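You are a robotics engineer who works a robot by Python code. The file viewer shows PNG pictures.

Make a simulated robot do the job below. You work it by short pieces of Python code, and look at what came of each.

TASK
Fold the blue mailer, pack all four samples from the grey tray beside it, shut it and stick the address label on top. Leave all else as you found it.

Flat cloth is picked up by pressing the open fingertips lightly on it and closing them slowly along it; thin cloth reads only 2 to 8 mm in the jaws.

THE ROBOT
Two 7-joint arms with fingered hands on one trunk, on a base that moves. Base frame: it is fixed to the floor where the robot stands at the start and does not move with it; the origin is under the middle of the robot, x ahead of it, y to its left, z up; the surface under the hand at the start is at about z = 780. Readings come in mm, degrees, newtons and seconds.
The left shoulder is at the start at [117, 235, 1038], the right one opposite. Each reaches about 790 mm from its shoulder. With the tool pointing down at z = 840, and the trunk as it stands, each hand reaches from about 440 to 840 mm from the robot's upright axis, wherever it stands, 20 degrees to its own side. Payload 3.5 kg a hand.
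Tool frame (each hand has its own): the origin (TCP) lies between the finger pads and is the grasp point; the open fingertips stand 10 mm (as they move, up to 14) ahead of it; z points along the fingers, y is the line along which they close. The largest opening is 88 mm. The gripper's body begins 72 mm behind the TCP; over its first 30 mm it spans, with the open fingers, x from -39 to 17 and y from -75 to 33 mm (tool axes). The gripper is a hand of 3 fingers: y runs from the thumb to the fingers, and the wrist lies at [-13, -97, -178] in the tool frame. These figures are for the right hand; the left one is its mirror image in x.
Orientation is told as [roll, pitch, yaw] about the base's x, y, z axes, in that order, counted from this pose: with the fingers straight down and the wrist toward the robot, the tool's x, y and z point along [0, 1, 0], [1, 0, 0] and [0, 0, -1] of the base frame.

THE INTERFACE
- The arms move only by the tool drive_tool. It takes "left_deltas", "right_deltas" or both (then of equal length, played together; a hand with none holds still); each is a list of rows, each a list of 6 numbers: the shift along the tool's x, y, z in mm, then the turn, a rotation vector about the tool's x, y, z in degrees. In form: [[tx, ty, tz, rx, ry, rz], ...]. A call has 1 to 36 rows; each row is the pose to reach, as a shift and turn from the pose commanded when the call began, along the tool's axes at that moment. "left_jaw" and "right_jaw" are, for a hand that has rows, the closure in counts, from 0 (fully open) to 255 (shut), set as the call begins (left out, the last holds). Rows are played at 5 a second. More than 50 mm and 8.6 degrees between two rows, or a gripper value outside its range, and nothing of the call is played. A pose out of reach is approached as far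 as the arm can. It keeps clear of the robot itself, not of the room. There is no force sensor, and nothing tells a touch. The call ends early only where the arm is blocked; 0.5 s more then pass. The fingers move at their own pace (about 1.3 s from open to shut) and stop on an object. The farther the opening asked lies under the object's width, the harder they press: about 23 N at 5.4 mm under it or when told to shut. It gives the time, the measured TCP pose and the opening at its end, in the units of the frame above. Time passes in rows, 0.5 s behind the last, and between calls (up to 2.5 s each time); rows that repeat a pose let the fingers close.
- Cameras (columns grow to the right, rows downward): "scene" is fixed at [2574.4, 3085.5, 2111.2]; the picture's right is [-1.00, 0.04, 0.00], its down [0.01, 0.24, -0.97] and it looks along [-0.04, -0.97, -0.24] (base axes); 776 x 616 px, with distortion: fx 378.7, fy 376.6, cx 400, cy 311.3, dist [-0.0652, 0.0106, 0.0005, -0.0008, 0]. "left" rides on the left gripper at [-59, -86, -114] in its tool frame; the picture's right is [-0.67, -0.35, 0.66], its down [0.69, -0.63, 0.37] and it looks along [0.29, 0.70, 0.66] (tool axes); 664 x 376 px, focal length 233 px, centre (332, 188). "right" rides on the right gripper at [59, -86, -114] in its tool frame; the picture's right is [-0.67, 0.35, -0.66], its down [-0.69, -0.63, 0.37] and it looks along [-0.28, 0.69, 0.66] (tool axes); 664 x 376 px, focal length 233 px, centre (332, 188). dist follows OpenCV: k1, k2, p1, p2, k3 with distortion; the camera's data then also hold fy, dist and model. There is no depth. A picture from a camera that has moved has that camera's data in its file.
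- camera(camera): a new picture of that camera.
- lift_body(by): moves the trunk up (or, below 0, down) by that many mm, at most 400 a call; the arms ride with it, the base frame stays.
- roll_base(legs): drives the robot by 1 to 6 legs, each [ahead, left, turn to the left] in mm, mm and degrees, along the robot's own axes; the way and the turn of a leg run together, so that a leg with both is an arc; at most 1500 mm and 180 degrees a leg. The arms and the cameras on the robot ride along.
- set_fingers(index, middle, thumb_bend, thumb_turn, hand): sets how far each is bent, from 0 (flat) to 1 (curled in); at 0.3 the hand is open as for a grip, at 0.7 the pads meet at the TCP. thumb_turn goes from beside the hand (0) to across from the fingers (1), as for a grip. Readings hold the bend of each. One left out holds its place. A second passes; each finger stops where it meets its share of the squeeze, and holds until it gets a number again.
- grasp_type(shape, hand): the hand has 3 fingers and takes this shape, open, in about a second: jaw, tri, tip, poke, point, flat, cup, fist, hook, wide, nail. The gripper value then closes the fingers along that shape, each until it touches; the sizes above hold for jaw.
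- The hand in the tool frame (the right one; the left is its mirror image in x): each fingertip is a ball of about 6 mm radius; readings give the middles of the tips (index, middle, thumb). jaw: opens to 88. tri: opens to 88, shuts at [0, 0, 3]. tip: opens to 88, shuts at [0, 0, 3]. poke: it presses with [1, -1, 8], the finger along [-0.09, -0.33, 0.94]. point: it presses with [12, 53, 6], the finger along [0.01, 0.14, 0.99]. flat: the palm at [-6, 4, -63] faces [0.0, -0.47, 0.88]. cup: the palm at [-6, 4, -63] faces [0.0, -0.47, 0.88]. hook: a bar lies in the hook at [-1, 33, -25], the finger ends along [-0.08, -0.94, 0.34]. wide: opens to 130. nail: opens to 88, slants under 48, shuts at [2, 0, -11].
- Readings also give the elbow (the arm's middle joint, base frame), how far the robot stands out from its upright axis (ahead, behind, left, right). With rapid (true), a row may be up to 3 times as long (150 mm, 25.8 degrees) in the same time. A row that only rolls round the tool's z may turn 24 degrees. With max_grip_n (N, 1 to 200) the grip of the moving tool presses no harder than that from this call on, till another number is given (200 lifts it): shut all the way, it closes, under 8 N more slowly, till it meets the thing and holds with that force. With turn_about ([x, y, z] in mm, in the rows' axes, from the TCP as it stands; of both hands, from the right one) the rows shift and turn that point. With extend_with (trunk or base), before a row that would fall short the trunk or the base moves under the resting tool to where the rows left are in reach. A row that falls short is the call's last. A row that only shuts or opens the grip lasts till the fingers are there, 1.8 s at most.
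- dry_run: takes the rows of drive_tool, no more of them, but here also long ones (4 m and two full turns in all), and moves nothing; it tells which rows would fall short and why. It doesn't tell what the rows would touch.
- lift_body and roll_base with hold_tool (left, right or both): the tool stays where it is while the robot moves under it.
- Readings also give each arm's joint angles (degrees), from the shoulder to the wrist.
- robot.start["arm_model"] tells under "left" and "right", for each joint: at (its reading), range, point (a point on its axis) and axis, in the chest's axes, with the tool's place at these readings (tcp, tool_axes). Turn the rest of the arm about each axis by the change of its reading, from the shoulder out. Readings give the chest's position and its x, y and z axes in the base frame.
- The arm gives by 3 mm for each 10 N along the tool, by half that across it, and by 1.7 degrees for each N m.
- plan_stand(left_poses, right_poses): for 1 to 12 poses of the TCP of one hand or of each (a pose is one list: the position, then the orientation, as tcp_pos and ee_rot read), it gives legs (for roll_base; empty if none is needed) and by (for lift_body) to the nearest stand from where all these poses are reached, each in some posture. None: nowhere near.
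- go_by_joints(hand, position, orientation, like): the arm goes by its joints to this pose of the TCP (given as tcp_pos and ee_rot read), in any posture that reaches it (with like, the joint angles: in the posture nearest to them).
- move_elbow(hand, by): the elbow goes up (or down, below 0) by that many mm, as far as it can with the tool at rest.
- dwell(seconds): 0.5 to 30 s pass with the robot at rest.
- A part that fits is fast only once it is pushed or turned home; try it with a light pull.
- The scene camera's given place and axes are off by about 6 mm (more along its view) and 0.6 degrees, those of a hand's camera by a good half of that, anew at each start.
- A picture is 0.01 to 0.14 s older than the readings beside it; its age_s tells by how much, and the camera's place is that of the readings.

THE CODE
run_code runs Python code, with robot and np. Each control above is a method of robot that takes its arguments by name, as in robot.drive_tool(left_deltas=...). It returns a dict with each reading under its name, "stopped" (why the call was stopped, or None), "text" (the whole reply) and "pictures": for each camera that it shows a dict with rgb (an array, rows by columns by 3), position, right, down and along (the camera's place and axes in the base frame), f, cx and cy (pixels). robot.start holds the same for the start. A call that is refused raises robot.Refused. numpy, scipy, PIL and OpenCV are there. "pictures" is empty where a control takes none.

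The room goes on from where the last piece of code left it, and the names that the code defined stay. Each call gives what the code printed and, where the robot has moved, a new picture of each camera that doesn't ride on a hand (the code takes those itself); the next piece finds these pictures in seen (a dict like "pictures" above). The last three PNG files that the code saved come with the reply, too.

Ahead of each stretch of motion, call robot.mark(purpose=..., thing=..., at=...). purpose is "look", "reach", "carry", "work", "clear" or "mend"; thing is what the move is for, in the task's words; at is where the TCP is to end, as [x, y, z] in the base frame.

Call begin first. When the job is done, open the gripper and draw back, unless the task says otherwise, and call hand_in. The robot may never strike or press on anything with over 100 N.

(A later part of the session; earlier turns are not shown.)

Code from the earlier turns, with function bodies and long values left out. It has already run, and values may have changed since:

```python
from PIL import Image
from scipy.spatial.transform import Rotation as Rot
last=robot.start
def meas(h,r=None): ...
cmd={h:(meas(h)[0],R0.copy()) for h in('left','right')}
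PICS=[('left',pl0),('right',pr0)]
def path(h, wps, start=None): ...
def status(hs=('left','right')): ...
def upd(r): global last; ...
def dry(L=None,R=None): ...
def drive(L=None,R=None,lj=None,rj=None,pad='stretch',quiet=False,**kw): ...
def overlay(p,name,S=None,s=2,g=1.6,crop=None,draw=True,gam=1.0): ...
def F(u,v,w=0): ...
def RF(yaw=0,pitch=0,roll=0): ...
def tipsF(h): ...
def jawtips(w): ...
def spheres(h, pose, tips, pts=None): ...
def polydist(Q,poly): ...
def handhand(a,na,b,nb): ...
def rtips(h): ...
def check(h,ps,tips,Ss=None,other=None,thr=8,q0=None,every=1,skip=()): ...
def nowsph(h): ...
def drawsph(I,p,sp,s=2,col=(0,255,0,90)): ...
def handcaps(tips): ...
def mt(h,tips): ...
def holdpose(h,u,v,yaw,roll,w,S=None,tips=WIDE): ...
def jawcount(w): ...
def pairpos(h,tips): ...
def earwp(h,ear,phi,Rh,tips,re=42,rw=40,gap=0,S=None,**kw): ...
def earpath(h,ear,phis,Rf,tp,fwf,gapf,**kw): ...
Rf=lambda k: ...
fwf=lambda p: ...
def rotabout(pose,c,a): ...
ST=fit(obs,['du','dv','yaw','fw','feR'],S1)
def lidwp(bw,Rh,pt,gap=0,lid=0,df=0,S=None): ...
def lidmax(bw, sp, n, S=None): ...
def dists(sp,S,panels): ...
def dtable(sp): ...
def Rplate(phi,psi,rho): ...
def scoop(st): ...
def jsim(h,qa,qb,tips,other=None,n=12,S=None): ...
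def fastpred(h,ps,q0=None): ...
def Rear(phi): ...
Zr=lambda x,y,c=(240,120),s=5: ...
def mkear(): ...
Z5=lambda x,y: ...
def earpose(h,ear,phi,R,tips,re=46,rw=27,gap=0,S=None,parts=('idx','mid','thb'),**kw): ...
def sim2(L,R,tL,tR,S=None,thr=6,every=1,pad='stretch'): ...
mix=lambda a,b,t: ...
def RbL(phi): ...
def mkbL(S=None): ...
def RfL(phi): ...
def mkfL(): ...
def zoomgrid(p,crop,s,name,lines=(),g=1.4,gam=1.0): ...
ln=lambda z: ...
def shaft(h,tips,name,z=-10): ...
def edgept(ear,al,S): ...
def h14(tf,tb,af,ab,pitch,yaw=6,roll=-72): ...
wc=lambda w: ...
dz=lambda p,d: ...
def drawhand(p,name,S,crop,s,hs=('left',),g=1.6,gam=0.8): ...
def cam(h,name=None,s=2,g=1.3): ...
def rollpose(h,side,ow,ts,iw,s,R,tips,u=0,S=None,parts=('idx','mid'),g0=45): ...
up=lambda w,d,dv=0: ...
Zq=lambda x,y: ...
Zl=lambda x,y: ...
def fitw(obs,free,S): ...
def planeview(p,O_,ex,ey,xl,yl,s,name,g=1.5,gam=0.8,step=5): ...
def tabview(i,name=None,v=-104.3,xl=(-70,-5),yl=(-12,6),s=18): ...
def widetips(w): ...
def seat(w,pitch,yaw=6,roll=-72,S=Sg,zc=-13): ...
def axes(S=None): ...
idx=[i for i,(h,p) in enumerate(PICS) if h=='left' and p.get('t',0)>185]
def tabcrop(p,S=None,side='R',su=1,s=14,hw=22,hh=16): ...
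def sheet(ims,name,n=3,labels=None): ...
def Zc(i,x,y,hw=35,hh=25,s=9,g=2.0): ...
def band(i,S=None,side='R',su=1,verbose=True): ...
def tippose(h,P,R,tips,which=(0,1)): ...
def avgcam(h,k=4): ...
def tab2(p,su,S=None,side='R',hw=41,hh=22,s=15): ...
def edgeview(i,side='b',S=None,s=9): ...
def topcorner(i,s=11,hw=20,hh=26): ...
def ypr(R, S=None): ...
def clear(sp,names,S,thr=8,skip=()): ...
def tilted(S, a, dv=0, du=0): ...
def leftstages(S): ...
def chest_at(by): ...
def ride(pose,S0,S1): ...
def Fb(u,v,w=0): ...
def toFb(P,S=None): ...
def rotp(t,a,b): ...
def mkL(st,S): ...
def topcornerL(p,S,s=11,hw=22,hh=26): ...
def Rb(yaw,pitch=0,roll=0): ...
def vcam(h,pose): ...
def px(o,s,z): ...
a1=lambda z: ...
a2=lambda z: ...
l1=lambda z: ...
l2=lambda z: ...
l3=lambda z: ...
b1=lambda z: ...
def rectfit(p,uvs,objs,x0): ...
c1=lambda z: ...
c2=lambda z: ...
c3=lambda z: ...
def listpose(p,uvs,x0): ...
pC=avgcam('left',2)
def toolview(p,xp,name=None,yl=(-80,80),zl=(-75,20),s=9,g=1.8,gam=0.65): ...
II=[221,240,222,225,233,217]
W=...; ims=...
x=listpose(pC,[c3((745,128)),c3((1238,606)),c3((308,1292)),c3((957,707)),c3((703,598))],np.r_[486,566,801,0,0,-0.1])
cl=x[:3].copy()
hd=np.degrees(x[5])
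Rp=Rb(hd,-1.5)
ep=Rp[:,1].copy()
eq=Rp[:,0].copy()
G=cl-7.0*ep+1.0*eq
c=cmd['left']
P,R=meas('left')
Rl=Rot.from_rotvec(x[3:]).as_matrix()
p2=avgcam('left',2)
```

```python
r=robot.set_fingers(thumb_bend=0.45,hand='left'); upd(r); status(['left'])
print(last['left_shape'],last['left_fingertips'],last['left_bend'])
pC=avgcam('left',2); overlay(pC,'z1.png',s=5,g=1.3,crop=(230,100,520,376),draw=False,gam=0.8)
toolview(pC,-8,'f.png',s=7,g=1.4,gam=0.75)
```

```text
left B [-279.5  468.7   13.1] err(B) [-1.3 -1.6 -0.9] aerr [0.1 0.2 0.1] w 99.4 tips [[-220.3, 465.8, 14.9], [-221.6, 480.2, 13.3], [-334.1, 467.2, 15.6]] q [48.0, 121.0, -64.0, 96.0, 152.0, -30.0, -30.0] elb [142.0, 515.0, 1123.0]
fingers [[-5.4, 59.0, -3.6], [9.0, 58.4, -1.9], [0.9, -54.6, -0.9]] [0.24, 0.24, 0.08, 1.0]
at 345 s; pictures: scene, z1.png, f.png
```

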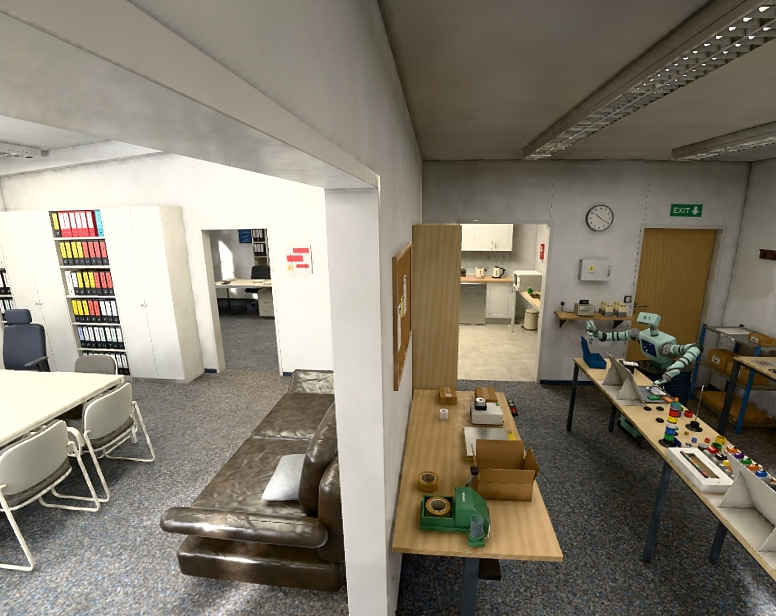

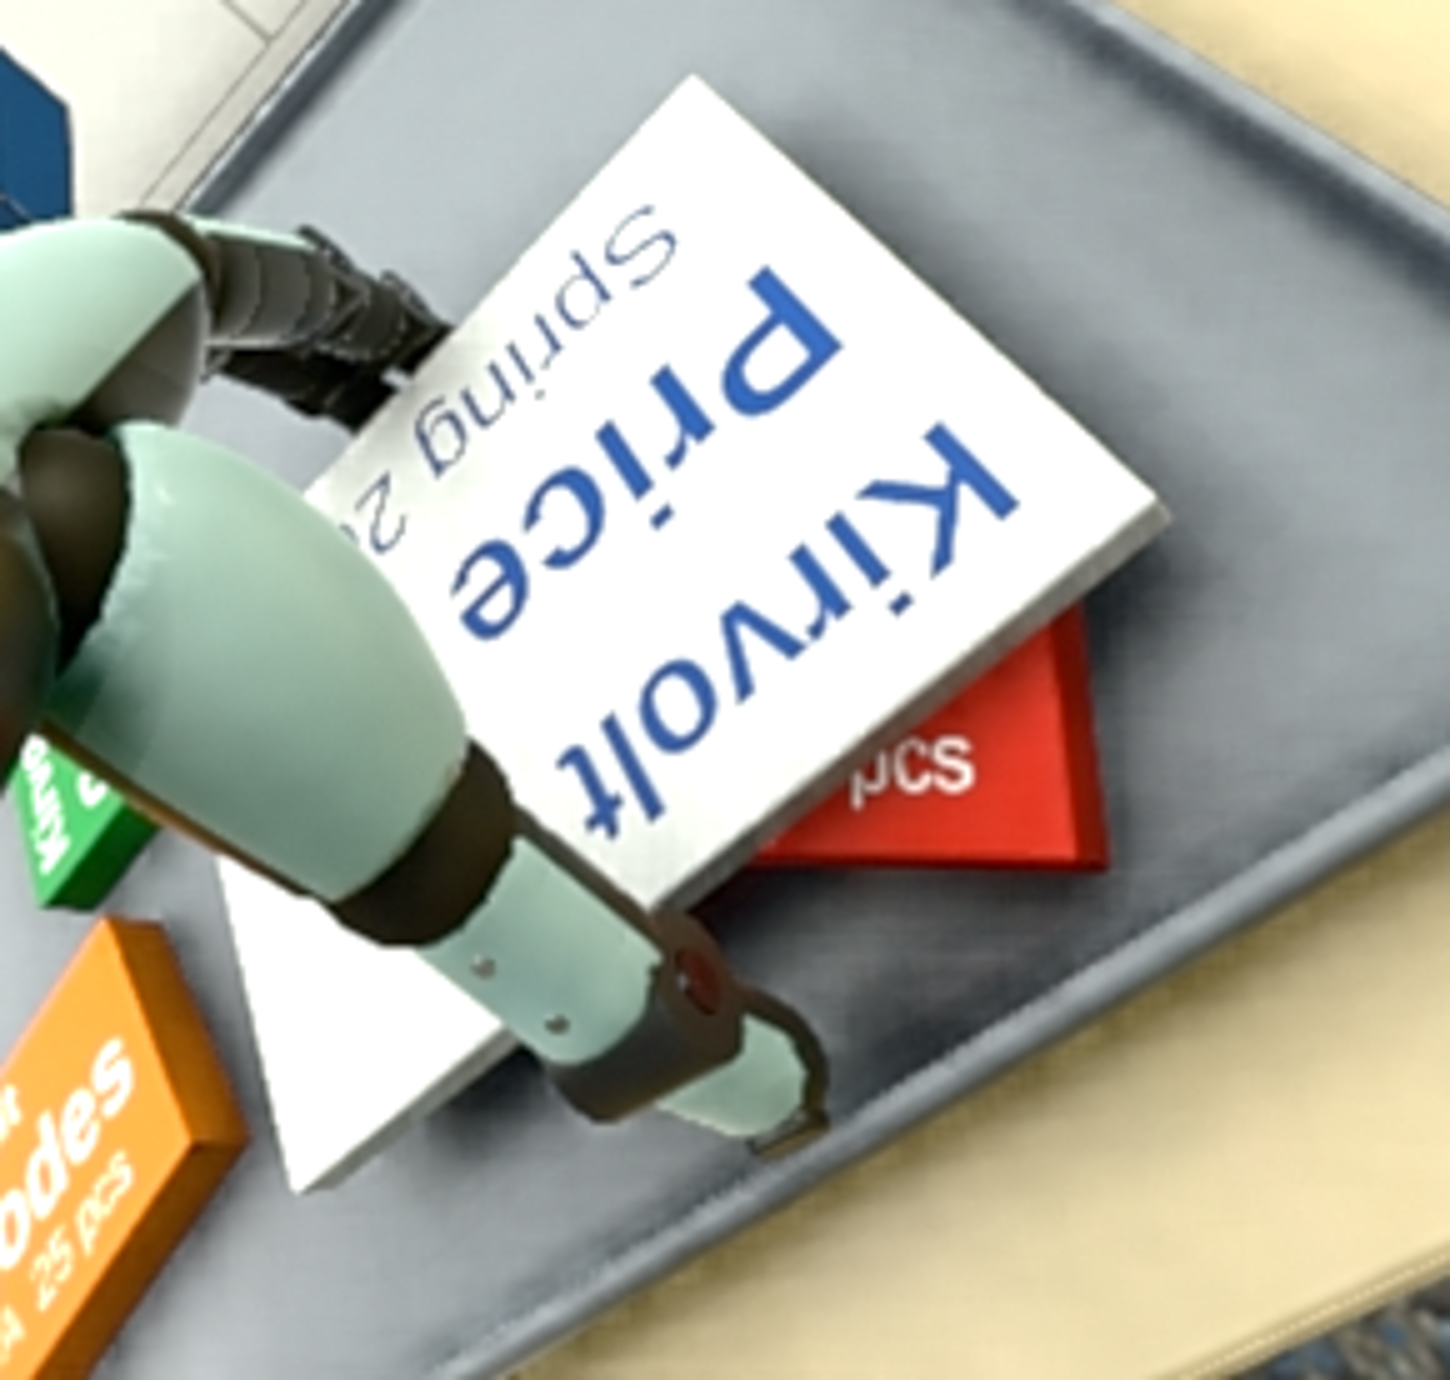

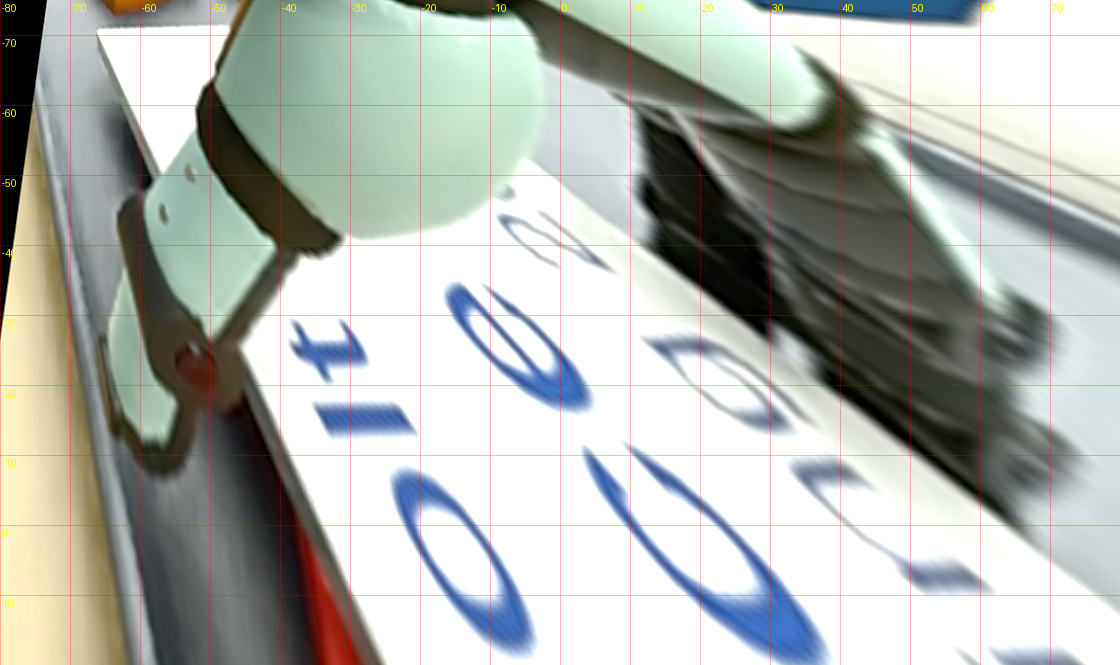

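```python
pC=avgcam('left',1); print(last['clock'],last['left_shape'],last['left_fingertips'],last['left_bend'],last['left_grip_width'])
```

```text
344.5 fingers [[-5.4, 59.0, -3.6], [9.0, 58.4, -1.9], [0.9, -54.6, -0.9]] [0.24, 0.24, 0.08, 1.0] 99.4
at 345 s; pictures: none, as the robot has not moved
```

```python
drive(L=[(cmd['left'][0]+[0,0,0.3],cmd['left'][1])],max_grip_n=14,quiet=True)
print(last['left_shape'],last['left_fingertips'],last['left_bend'])
r=robot.set_fingers(thumb_bend=0.44,hand='left'); upd(r); status(['left'])
print(last['left_shape'],last['left_fingertips'],last['left_bend'])
pC=avgcam('left',2); overlay(pC,'z1.png',s=5,g=1.3,crop=(230,100,520,376),draw=False,gam=0.8)
toolview(pC,-8,'f.png',s=7,g=1.4,gam=0.75)
```

```text
{"left joints allow a turn about the tool's z of": [20.0, -10.0]}
fingers [[-5.4, 59.0, -3.6], [9.0, 58.4, -1.9], [2.5, -53.2, -1.5]] [0.24, 0.24, 0.08, 1.0]
left B [-279.1  467.5   12.7] err(B) [-0.9 -2.7 -1.6] aerr [-0.1  0.3  0.1] w 91.5 tips [[-219.8, 464.7, 14.5], [-221.1, 479.1, 12.7], [-326.1, 470.8, 13.0]] q [48.0, 121.0, -64.0, 96.0, 151.0, -29.0, -30.0] elb [142.0, 515.0, 1123.0]
fingers [[-5.4, 59.0, -3.6], [9.0, 58.4, -1.9], [5.3, -46.8, 1.2]] [0.24, 0.24, 0.18, 1.0]
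at 346 s; pictures: scene, z1.png, f.png
```

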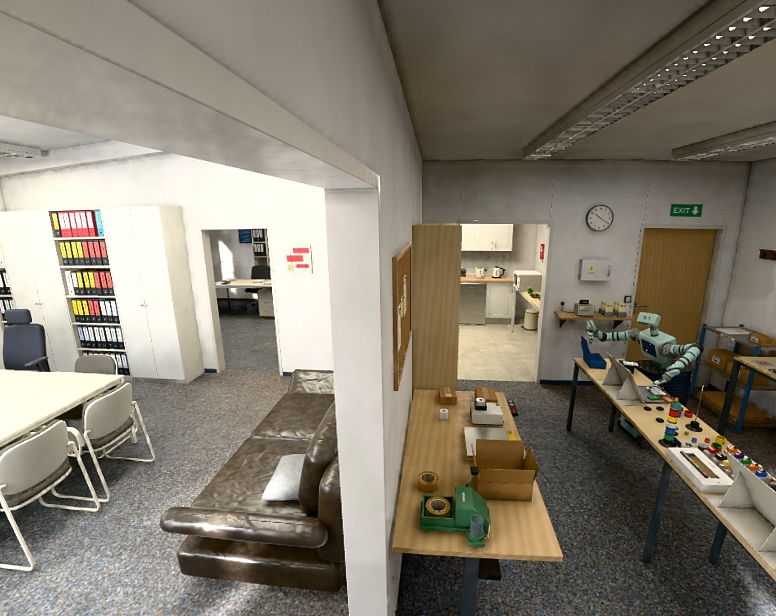

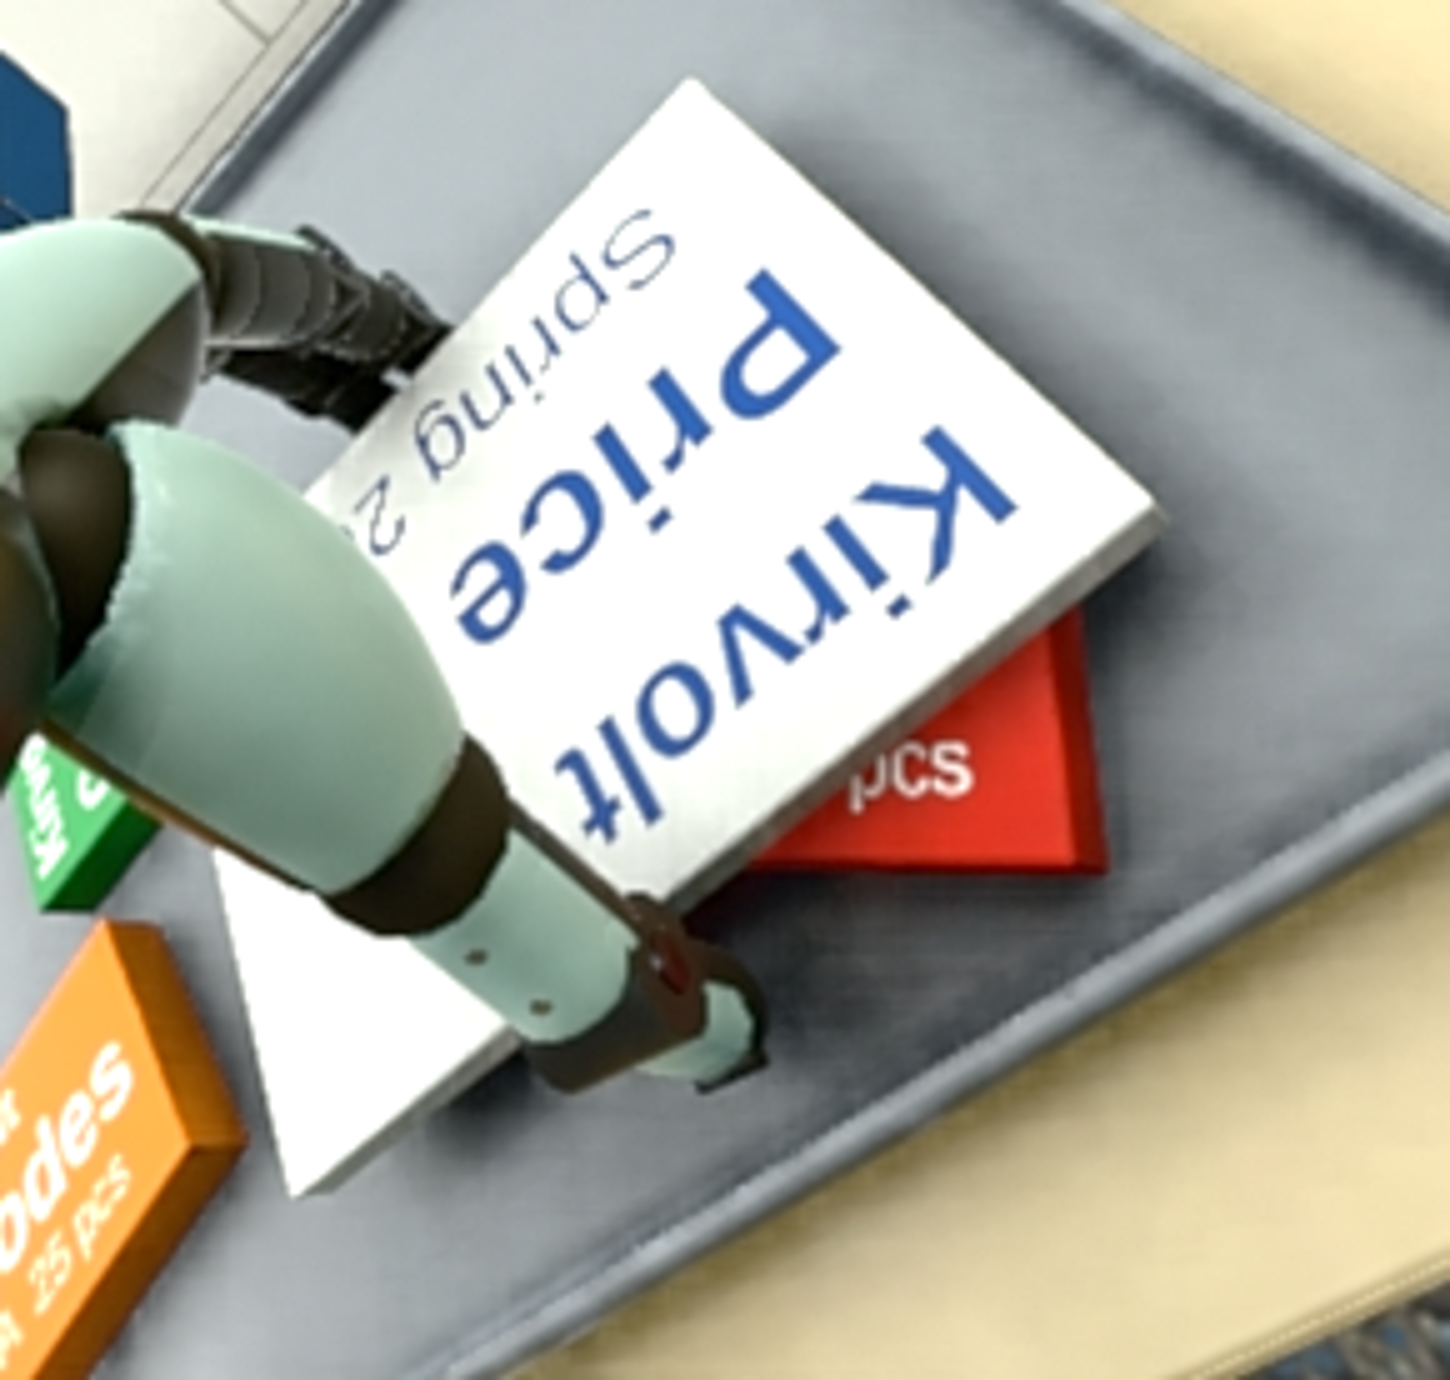

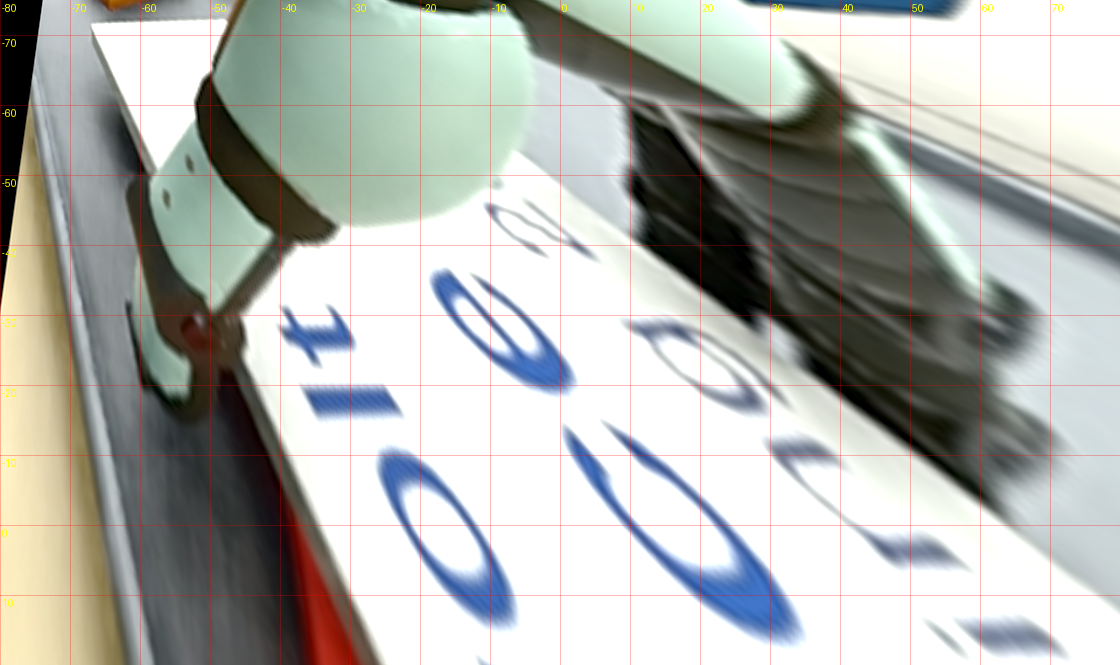

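```python
pC=cam('left'); print(last['clock'],last['left_fingertips'],last['left_bend'])
r=robot.set_fingers(thumb_bend=0.46,thumb_turn=0.97,hand='left'); upd(r); status(['left'])
print(last['left_shape'],last['left_fingertips'],last['left_bend'])
pC=avgcam('left',2); overlay(pC,'z1.png',s=5,g=1.3,crop=(230,100,520,376),draw=False,gam=0.8)
toolview(pC,-8,'f.png',s=7,g=1.4,gam=0.75)
```

```text
346.1 [[-5.4, 59.0, -3.6], [9.0, 58.4, -1.9], [5.3, -46.8, 1.2]] [0.24, 0.24, 0.18, 1.0]
left B [-279.1  467.5   12.7] err(B) [-0.9 -2.7 -1.6] aerr [-0.1  0.3  0.1] w 88.1 tips [[-219.8, 464.7, 14.5], [-221.1, 479.1, 12.7], [-322.5, 463.3, 12.3]] q [48.0, 121.0, -64.0, 96.0, 151.0, -29.0, -30.0] elb [142.0, 515.0, 1123.0]
fingers [[-5.4, 59.0, -3.6], [9.0, 58.4, -1.9], [-2.3, -43.5, 1.8]] [0.24, 0.24, 0.36, 0.97]
at 347 s; pictures: scene, z1.png, f.png
```

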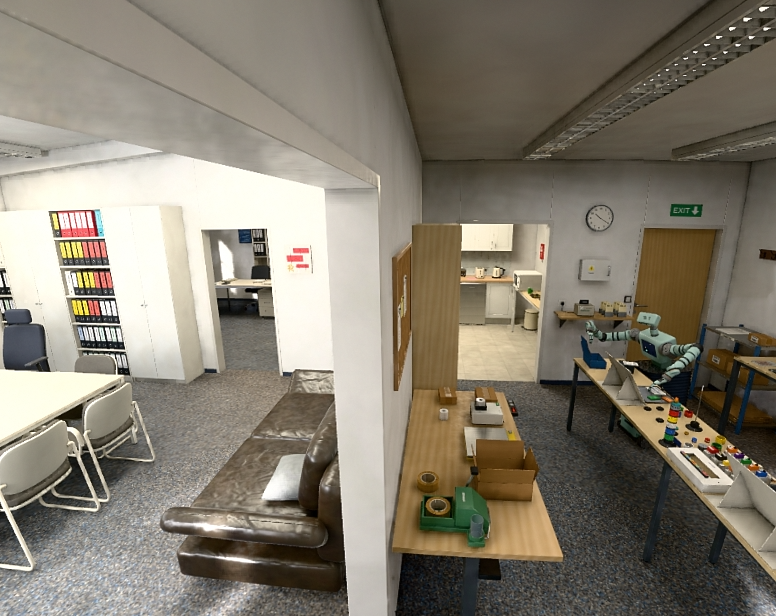

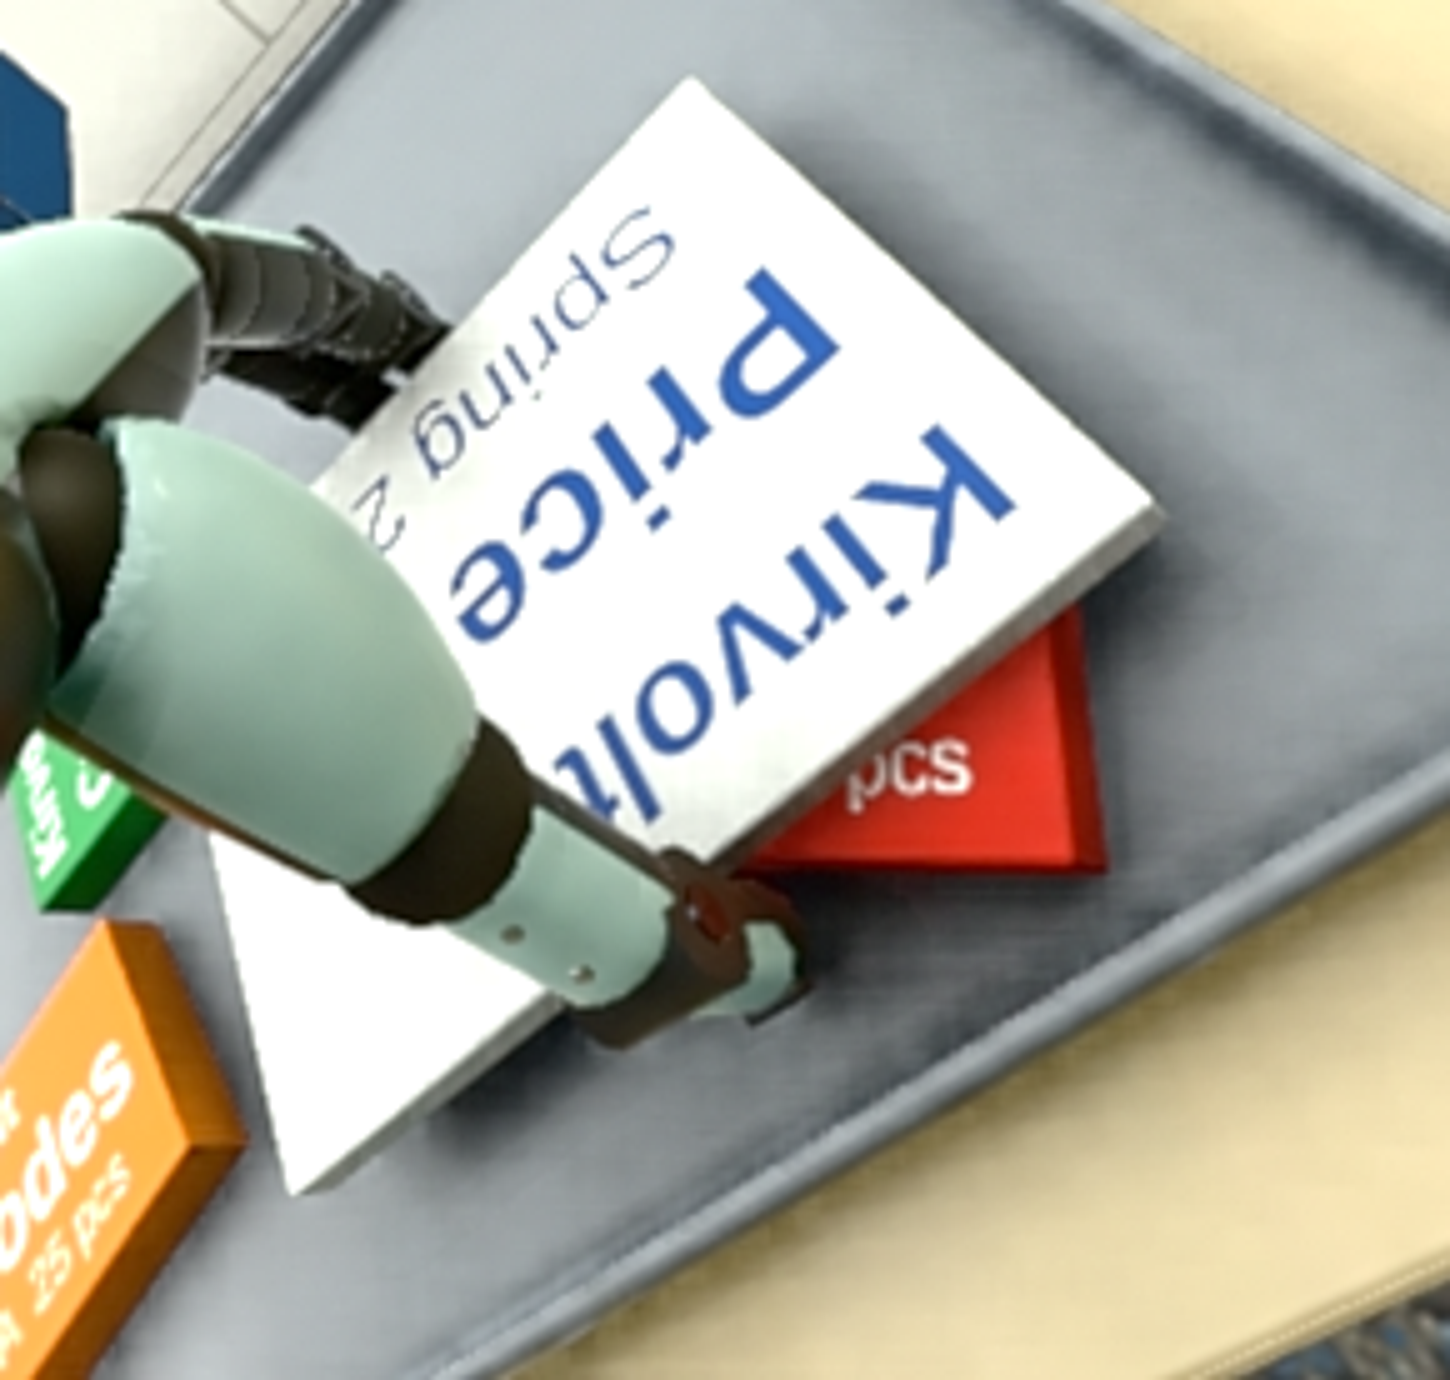

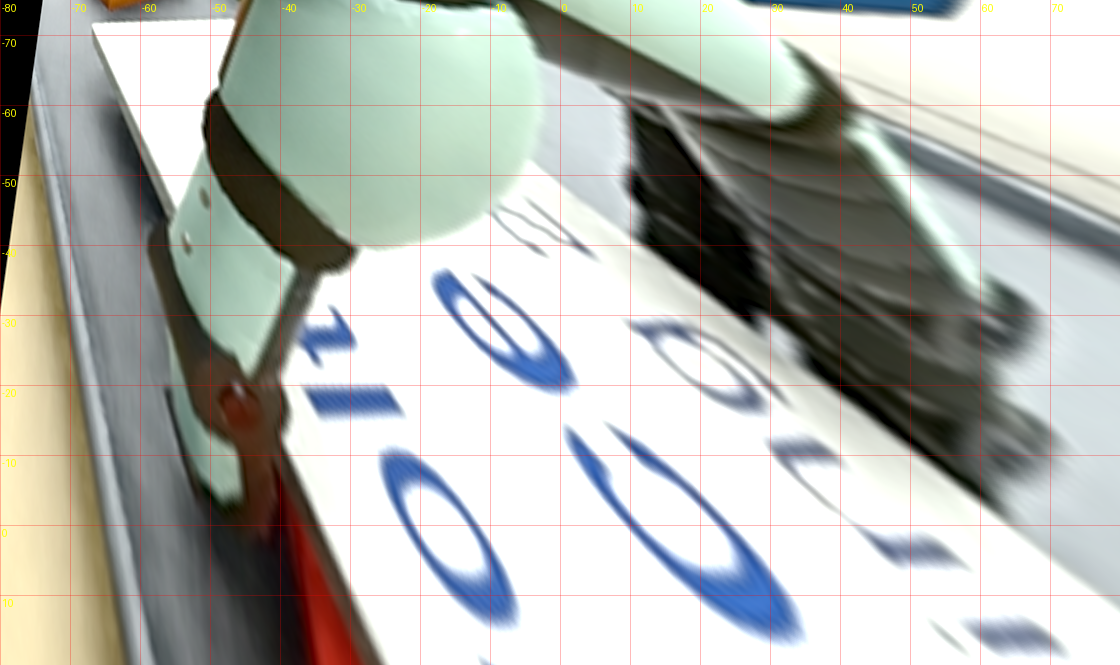

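```python
r=robot.set_fingers(thumb_bend=0.5,hand='left'); upd(r); status(['left'])
print(last['left_shape'],last['left_fingertips'],last['left_bend'])
pC=avgcam('left',2); overlay(pC,'z1.png',s=5,g=1.3,crop=(230,100,520,376),draw=False,gam=0.8)
toolview(pC,-8,'f.png',s=7,g=1.4,gam=0.75)
```

```text
left B [-279.1  467.5   12.7] err(B) [-0.9 -2.7 -1.6] aerr [ 0.   0.3 -0. ] w 86.0 tips [[-220.3, 464.9, 14.8], [-221.1, 478.9, 12.8], [-321.2, 463.7, 11.0]] q [48.0, 121.0, -64.0, 96.0, 151.0, -29.0, -30.0] elb [141.0, 511.0, 1122.0]
fingers [[-5.1, 58.5, -3.9], [9.0, 58.4, -1.9], [-2.0, -42.2, 3.0]] [0.24, 0.24, 0.36, 0.97]
at 348 s; pictures: scene, z1.png, f.png
```

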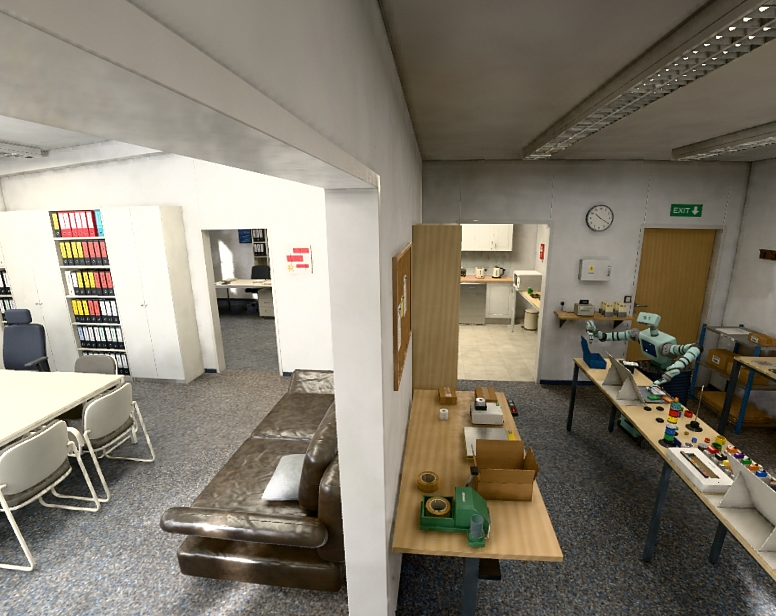

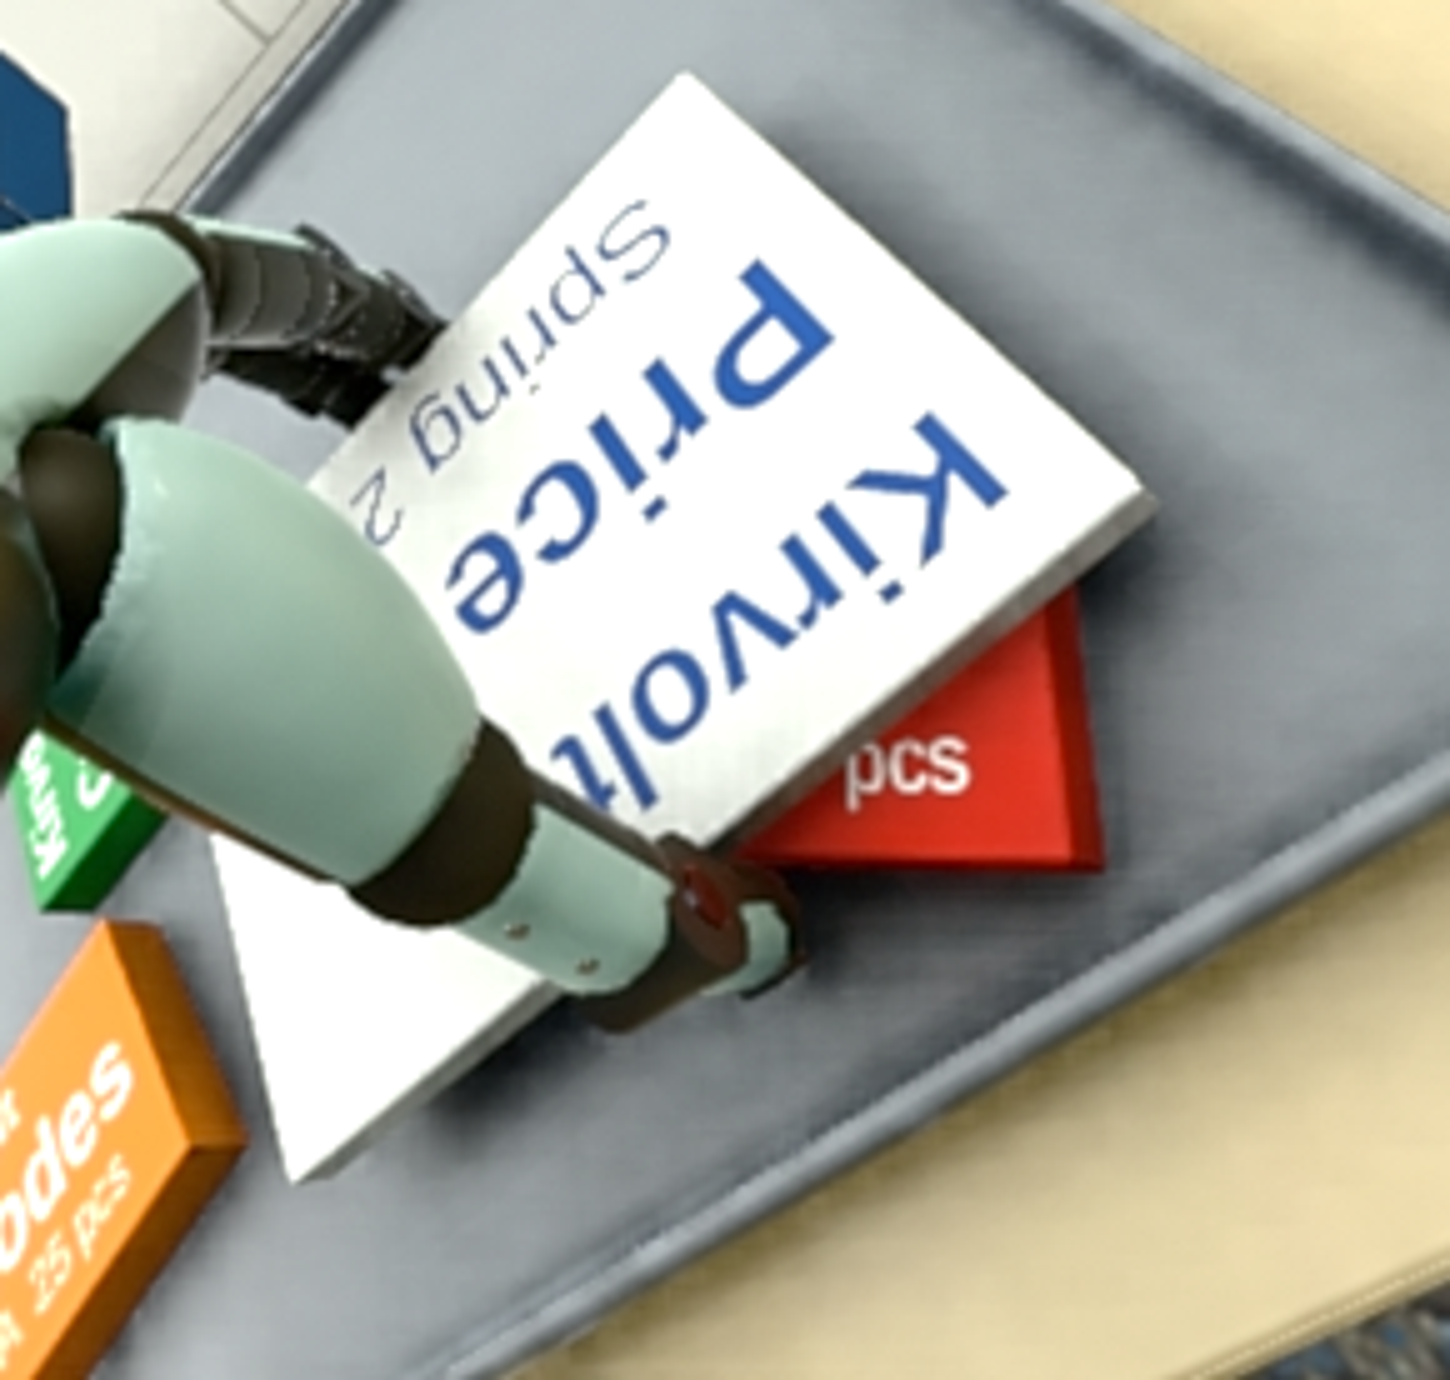

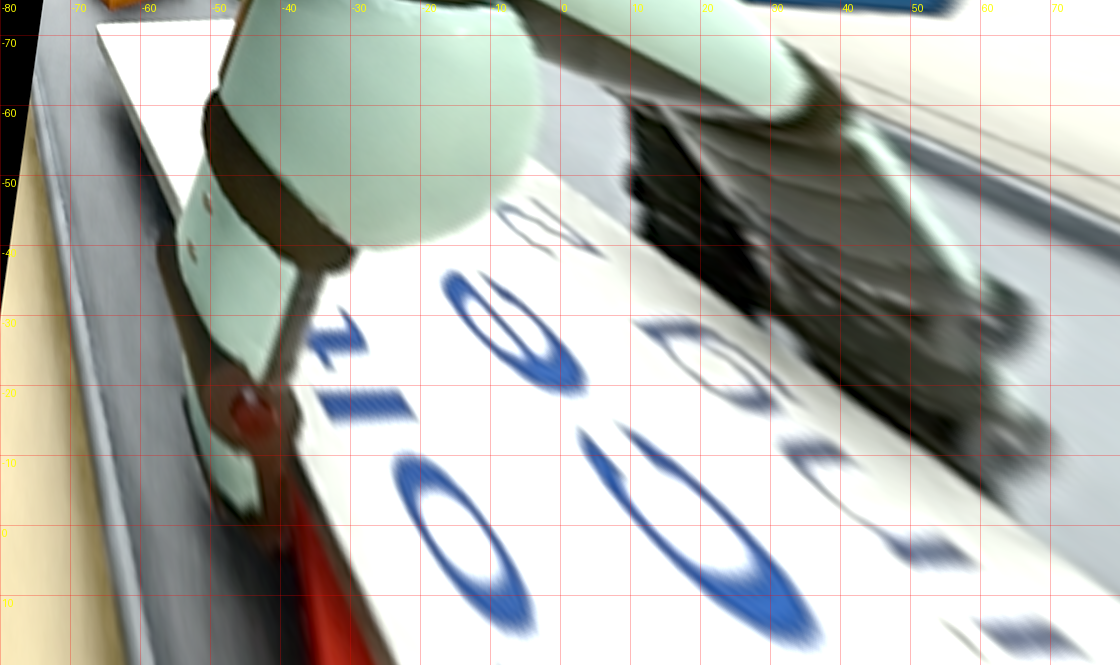

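```python
G=cmd['left'][0].copy(); Rp=cmd['left'][1]
robot.mark(purpose='carry',thing='price list sample',at=F(2,0,8).round().tolist())
drive(L=[(G+[0,0,5],Rp),(G+[1,0,12],Rp),(G+[3,-1,20],Rp)])
pC1=avgcam('left',1); print(last['left_fingertips'])
r=robot.dwell(seconds=2); upd(r)
pC2=avgcam('left',1); print(last['left_fingertips'],last['left_grip_width'])
a=overlay(pC1,None,s=3,g=1.3,crop=(230,100,520,376),draw=False,gam=0.8); b=overlay(pC2,None,s=3,g=1.3,crop=(230,100,520,376),draw=False,gam=0.8)
W=Image.new('RGB',(a.size[0]*2,a.size[1])); W.paste(a,(0,0)); W.paste(b,(a.size[0],0)); W.save('a.png')
Image.fromarray(np.clip(128+3*(pC2['rgb']-pC1['rgb']),0,255).astype('u1')[100:376,230:520]).resize((870,828)).save('d.png')
```

```text
{"left joints allow a turn about the tool's z of": [20.0, -10.0]}
t 349.3
left B [-275.9  468.4   33.3] err(B) [-0.8 -1.3 -1. ] aerr [-0.1  0.3 -0. ] w 86.0 tips [[-217.1, 465.7, 35.4], [-217.9, 479.8, 33.3], [-317.0, 466.0, 32.6]] q [48.0, 122.0, -62.0, 96.0, 151.0, -33.0, -27.0] elb [139.0, 507.0, 1130.0]
[[-5.1, 58.5, -3.9], [9.0, 58.4, -1.9], [-0.6, -41.2, 2.0]]
[[-5.1, 58.5, -3.9], [9.0, 58.4, -1.9], [-0.6, -41.2, 2.0]] 86.0
at 351 s; pictures: scene, a.png, d.png
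```

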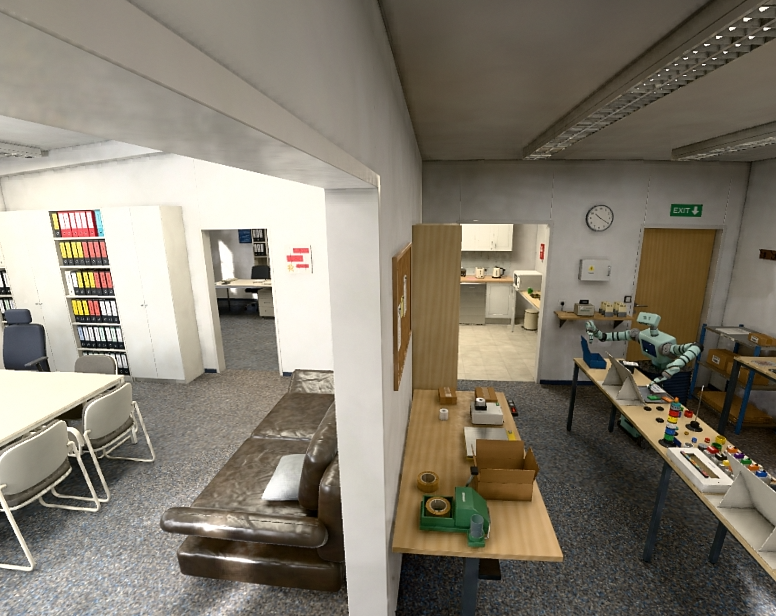

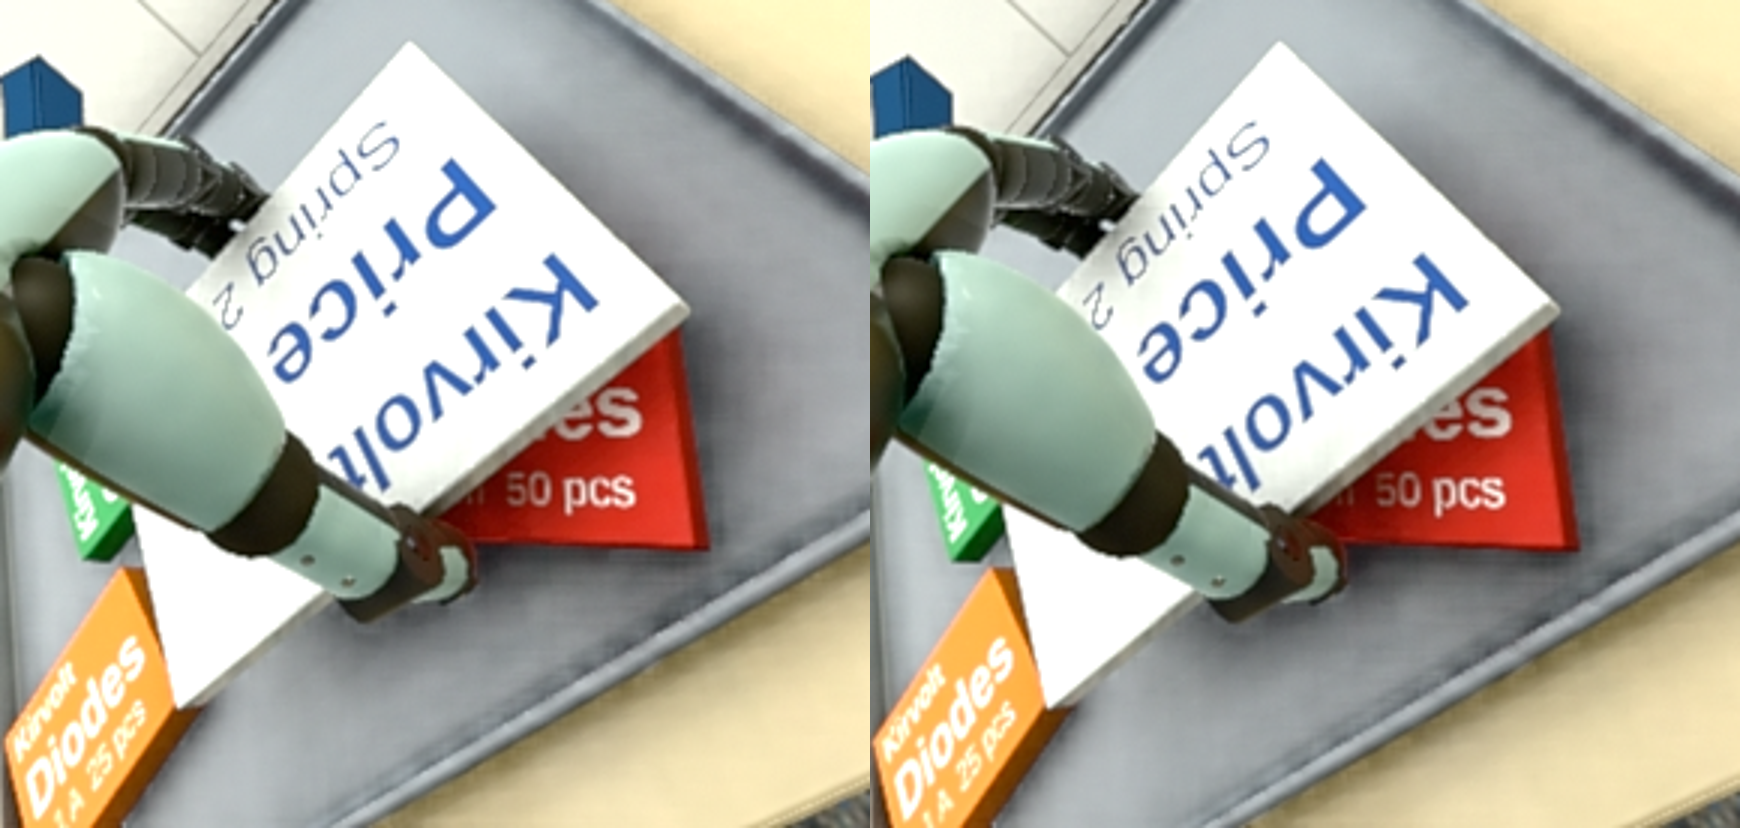

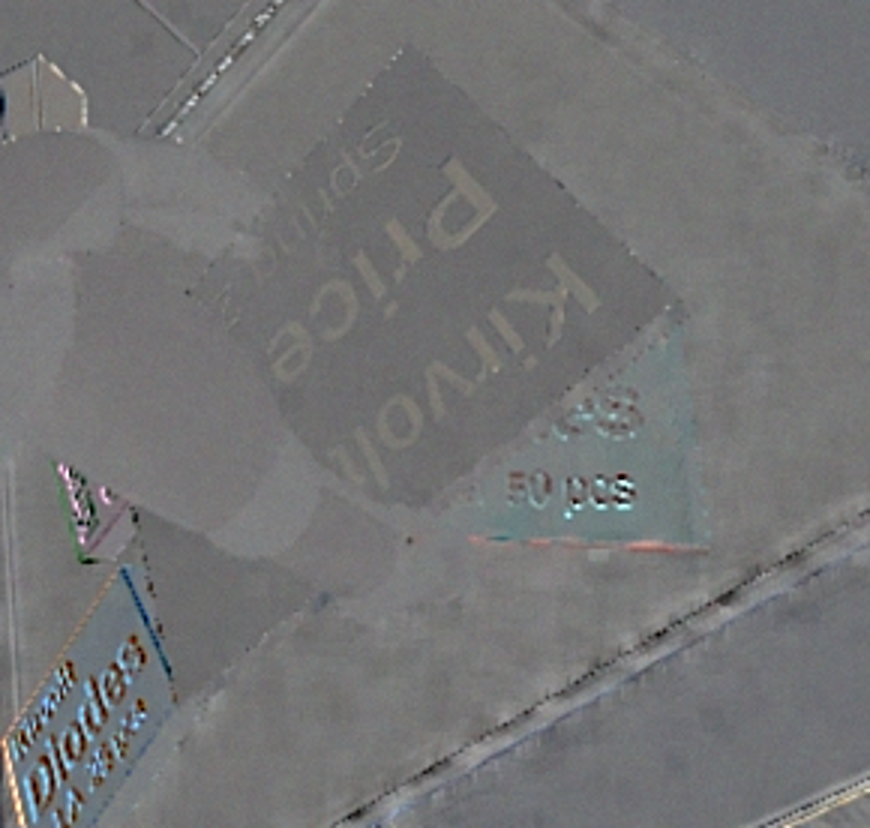

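```python
c4=lambda z:px((230,100),3,z)
x=listpose(pC2,[c4((409,40)),c4((684,303)),c4((177,710)),c4((537,362)),c4((393,308))],np.r_[486,566,821,0,0,-0.1])
Rbox=RF(0,-1.5)
c=cmd['left'][0]
ps2=path('left',[(c+[8,-8,22],None,24),(c+[25,-50,55],None,30),(np.array([560,330,897.]),None,38),(F(-20,75,125),Rbox,38),(F(-13,20,112),Rbox,28),(F(-10,0,97),Rbox,18)])
qq=check('left',ps2,rtips('left'),thr=20,other=nowsph('right'),every=3); dry(L=ps2)
robot.mark(purpose='carry',thing='price list sample',at=F(-10,0,10).round().tolist())
drive(L=ps2)
pB=avgcam('left',2); pR=avgcam('right',2); print(last['left_fingertips'],last['left_tcp_pos'],last['left_ee_rot'],tipsF('left'))
overlay(pB,'a.png',s=2,g=1.3,gam=0.8)
drawhand(pR,'b.png',ST,(120,60,420,330),4,hs=('left',),g=1.3)
```

```text
list [484.7 568.1 821.6] [ 0.1 -2.4 -6.1] 0.69 in tool [-0.2  8.5 -6.8] tips in list [array([49.6, -4.5, -6.5]), array([49.3,  9.6, -8.6]), array([-50.2,  -0.8,  -5.2])]
0 [48, 122, -60, 95, 149, -35, -24]  ez 1126 {'thb-TRAY': 7.9, 'idx-TRAY': 11.2, 'mid-TRAY': 9.2} (371.4, 'upper', 'upper')
3 [44, 124, -46, 100, 139, -39, -5]  ez 1141 {} (371.7, 'upper', 'upper')
6 [30, 117, -17, 109, 115, -49, 31]  ez 1120 {} (372.7, 'upper', 'upper')
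9 [58, 88, -21, 114, 102, -89, 63]  ez 1007 {} (370.5, 'upper', 'upper')
12 [68, 74, -25, 108, 107, -93, 45]  ez 972 {} (369.6, 'upper', 'upper')
15 [77, 60, -29, 97, 114, -98, 26]  ez 955 {} (299.4, 'idx', 'idx')
18 [87, 45, -32, 81, 122, -106, 6]  ez 956 {} (217.8, 'idx', 'idx')
21 [99, 29, -35, 53, 130, -116, -16]  ez 985 {} (142.9, 'mid', 'idx')
24 [101, 22, -36, 48, 124, -111, -17]  ez 985 {} (94.4, 'mid', 'idx')
26 [101, 18, -36, 46, 121, -108, -19]  ez 980 {} (79.0, 'mid', 'idx')
every row is in reach
left fingertips at the last pose, as now bent (base frame): [[623.0, -105.0, 879.0], [637.0, -107.0, 877.0], [641.0, -5.0, 876.0]]
{"left joints allow a turn about the tool's z of": [10.0, -160.0]}
t 358.1
left B [ -30.4 -119.2   94.2] err(B) [ 1.6 -1.1 -2.8] aerr [ 0.1 -0.1 -0.1] w 86.0 tips [[-35.9, -177.7, 96.5], [-21.8, -177.7, 94.5], [-30.7, -77.9, 93.4]] q [101.0, 20.0, -40.0, 48.0, 123.0, -106.0, -19.0] elb [434.0, 207.0, 984.0]
[[-5.1, 58.5, -3.9], [9.0, 58.4, -1.9], [-0.6, -41.2, 2.0]] [637.3, -46.8, 876.2] [0.1, 1.6, -98.4] [[-10.8, -59.7, 96.5], [3.3, -59.0, 94.5], [-10.8, 40.2, 93.4]]
at 358 s; pictures: scene, a.png, b.png
```

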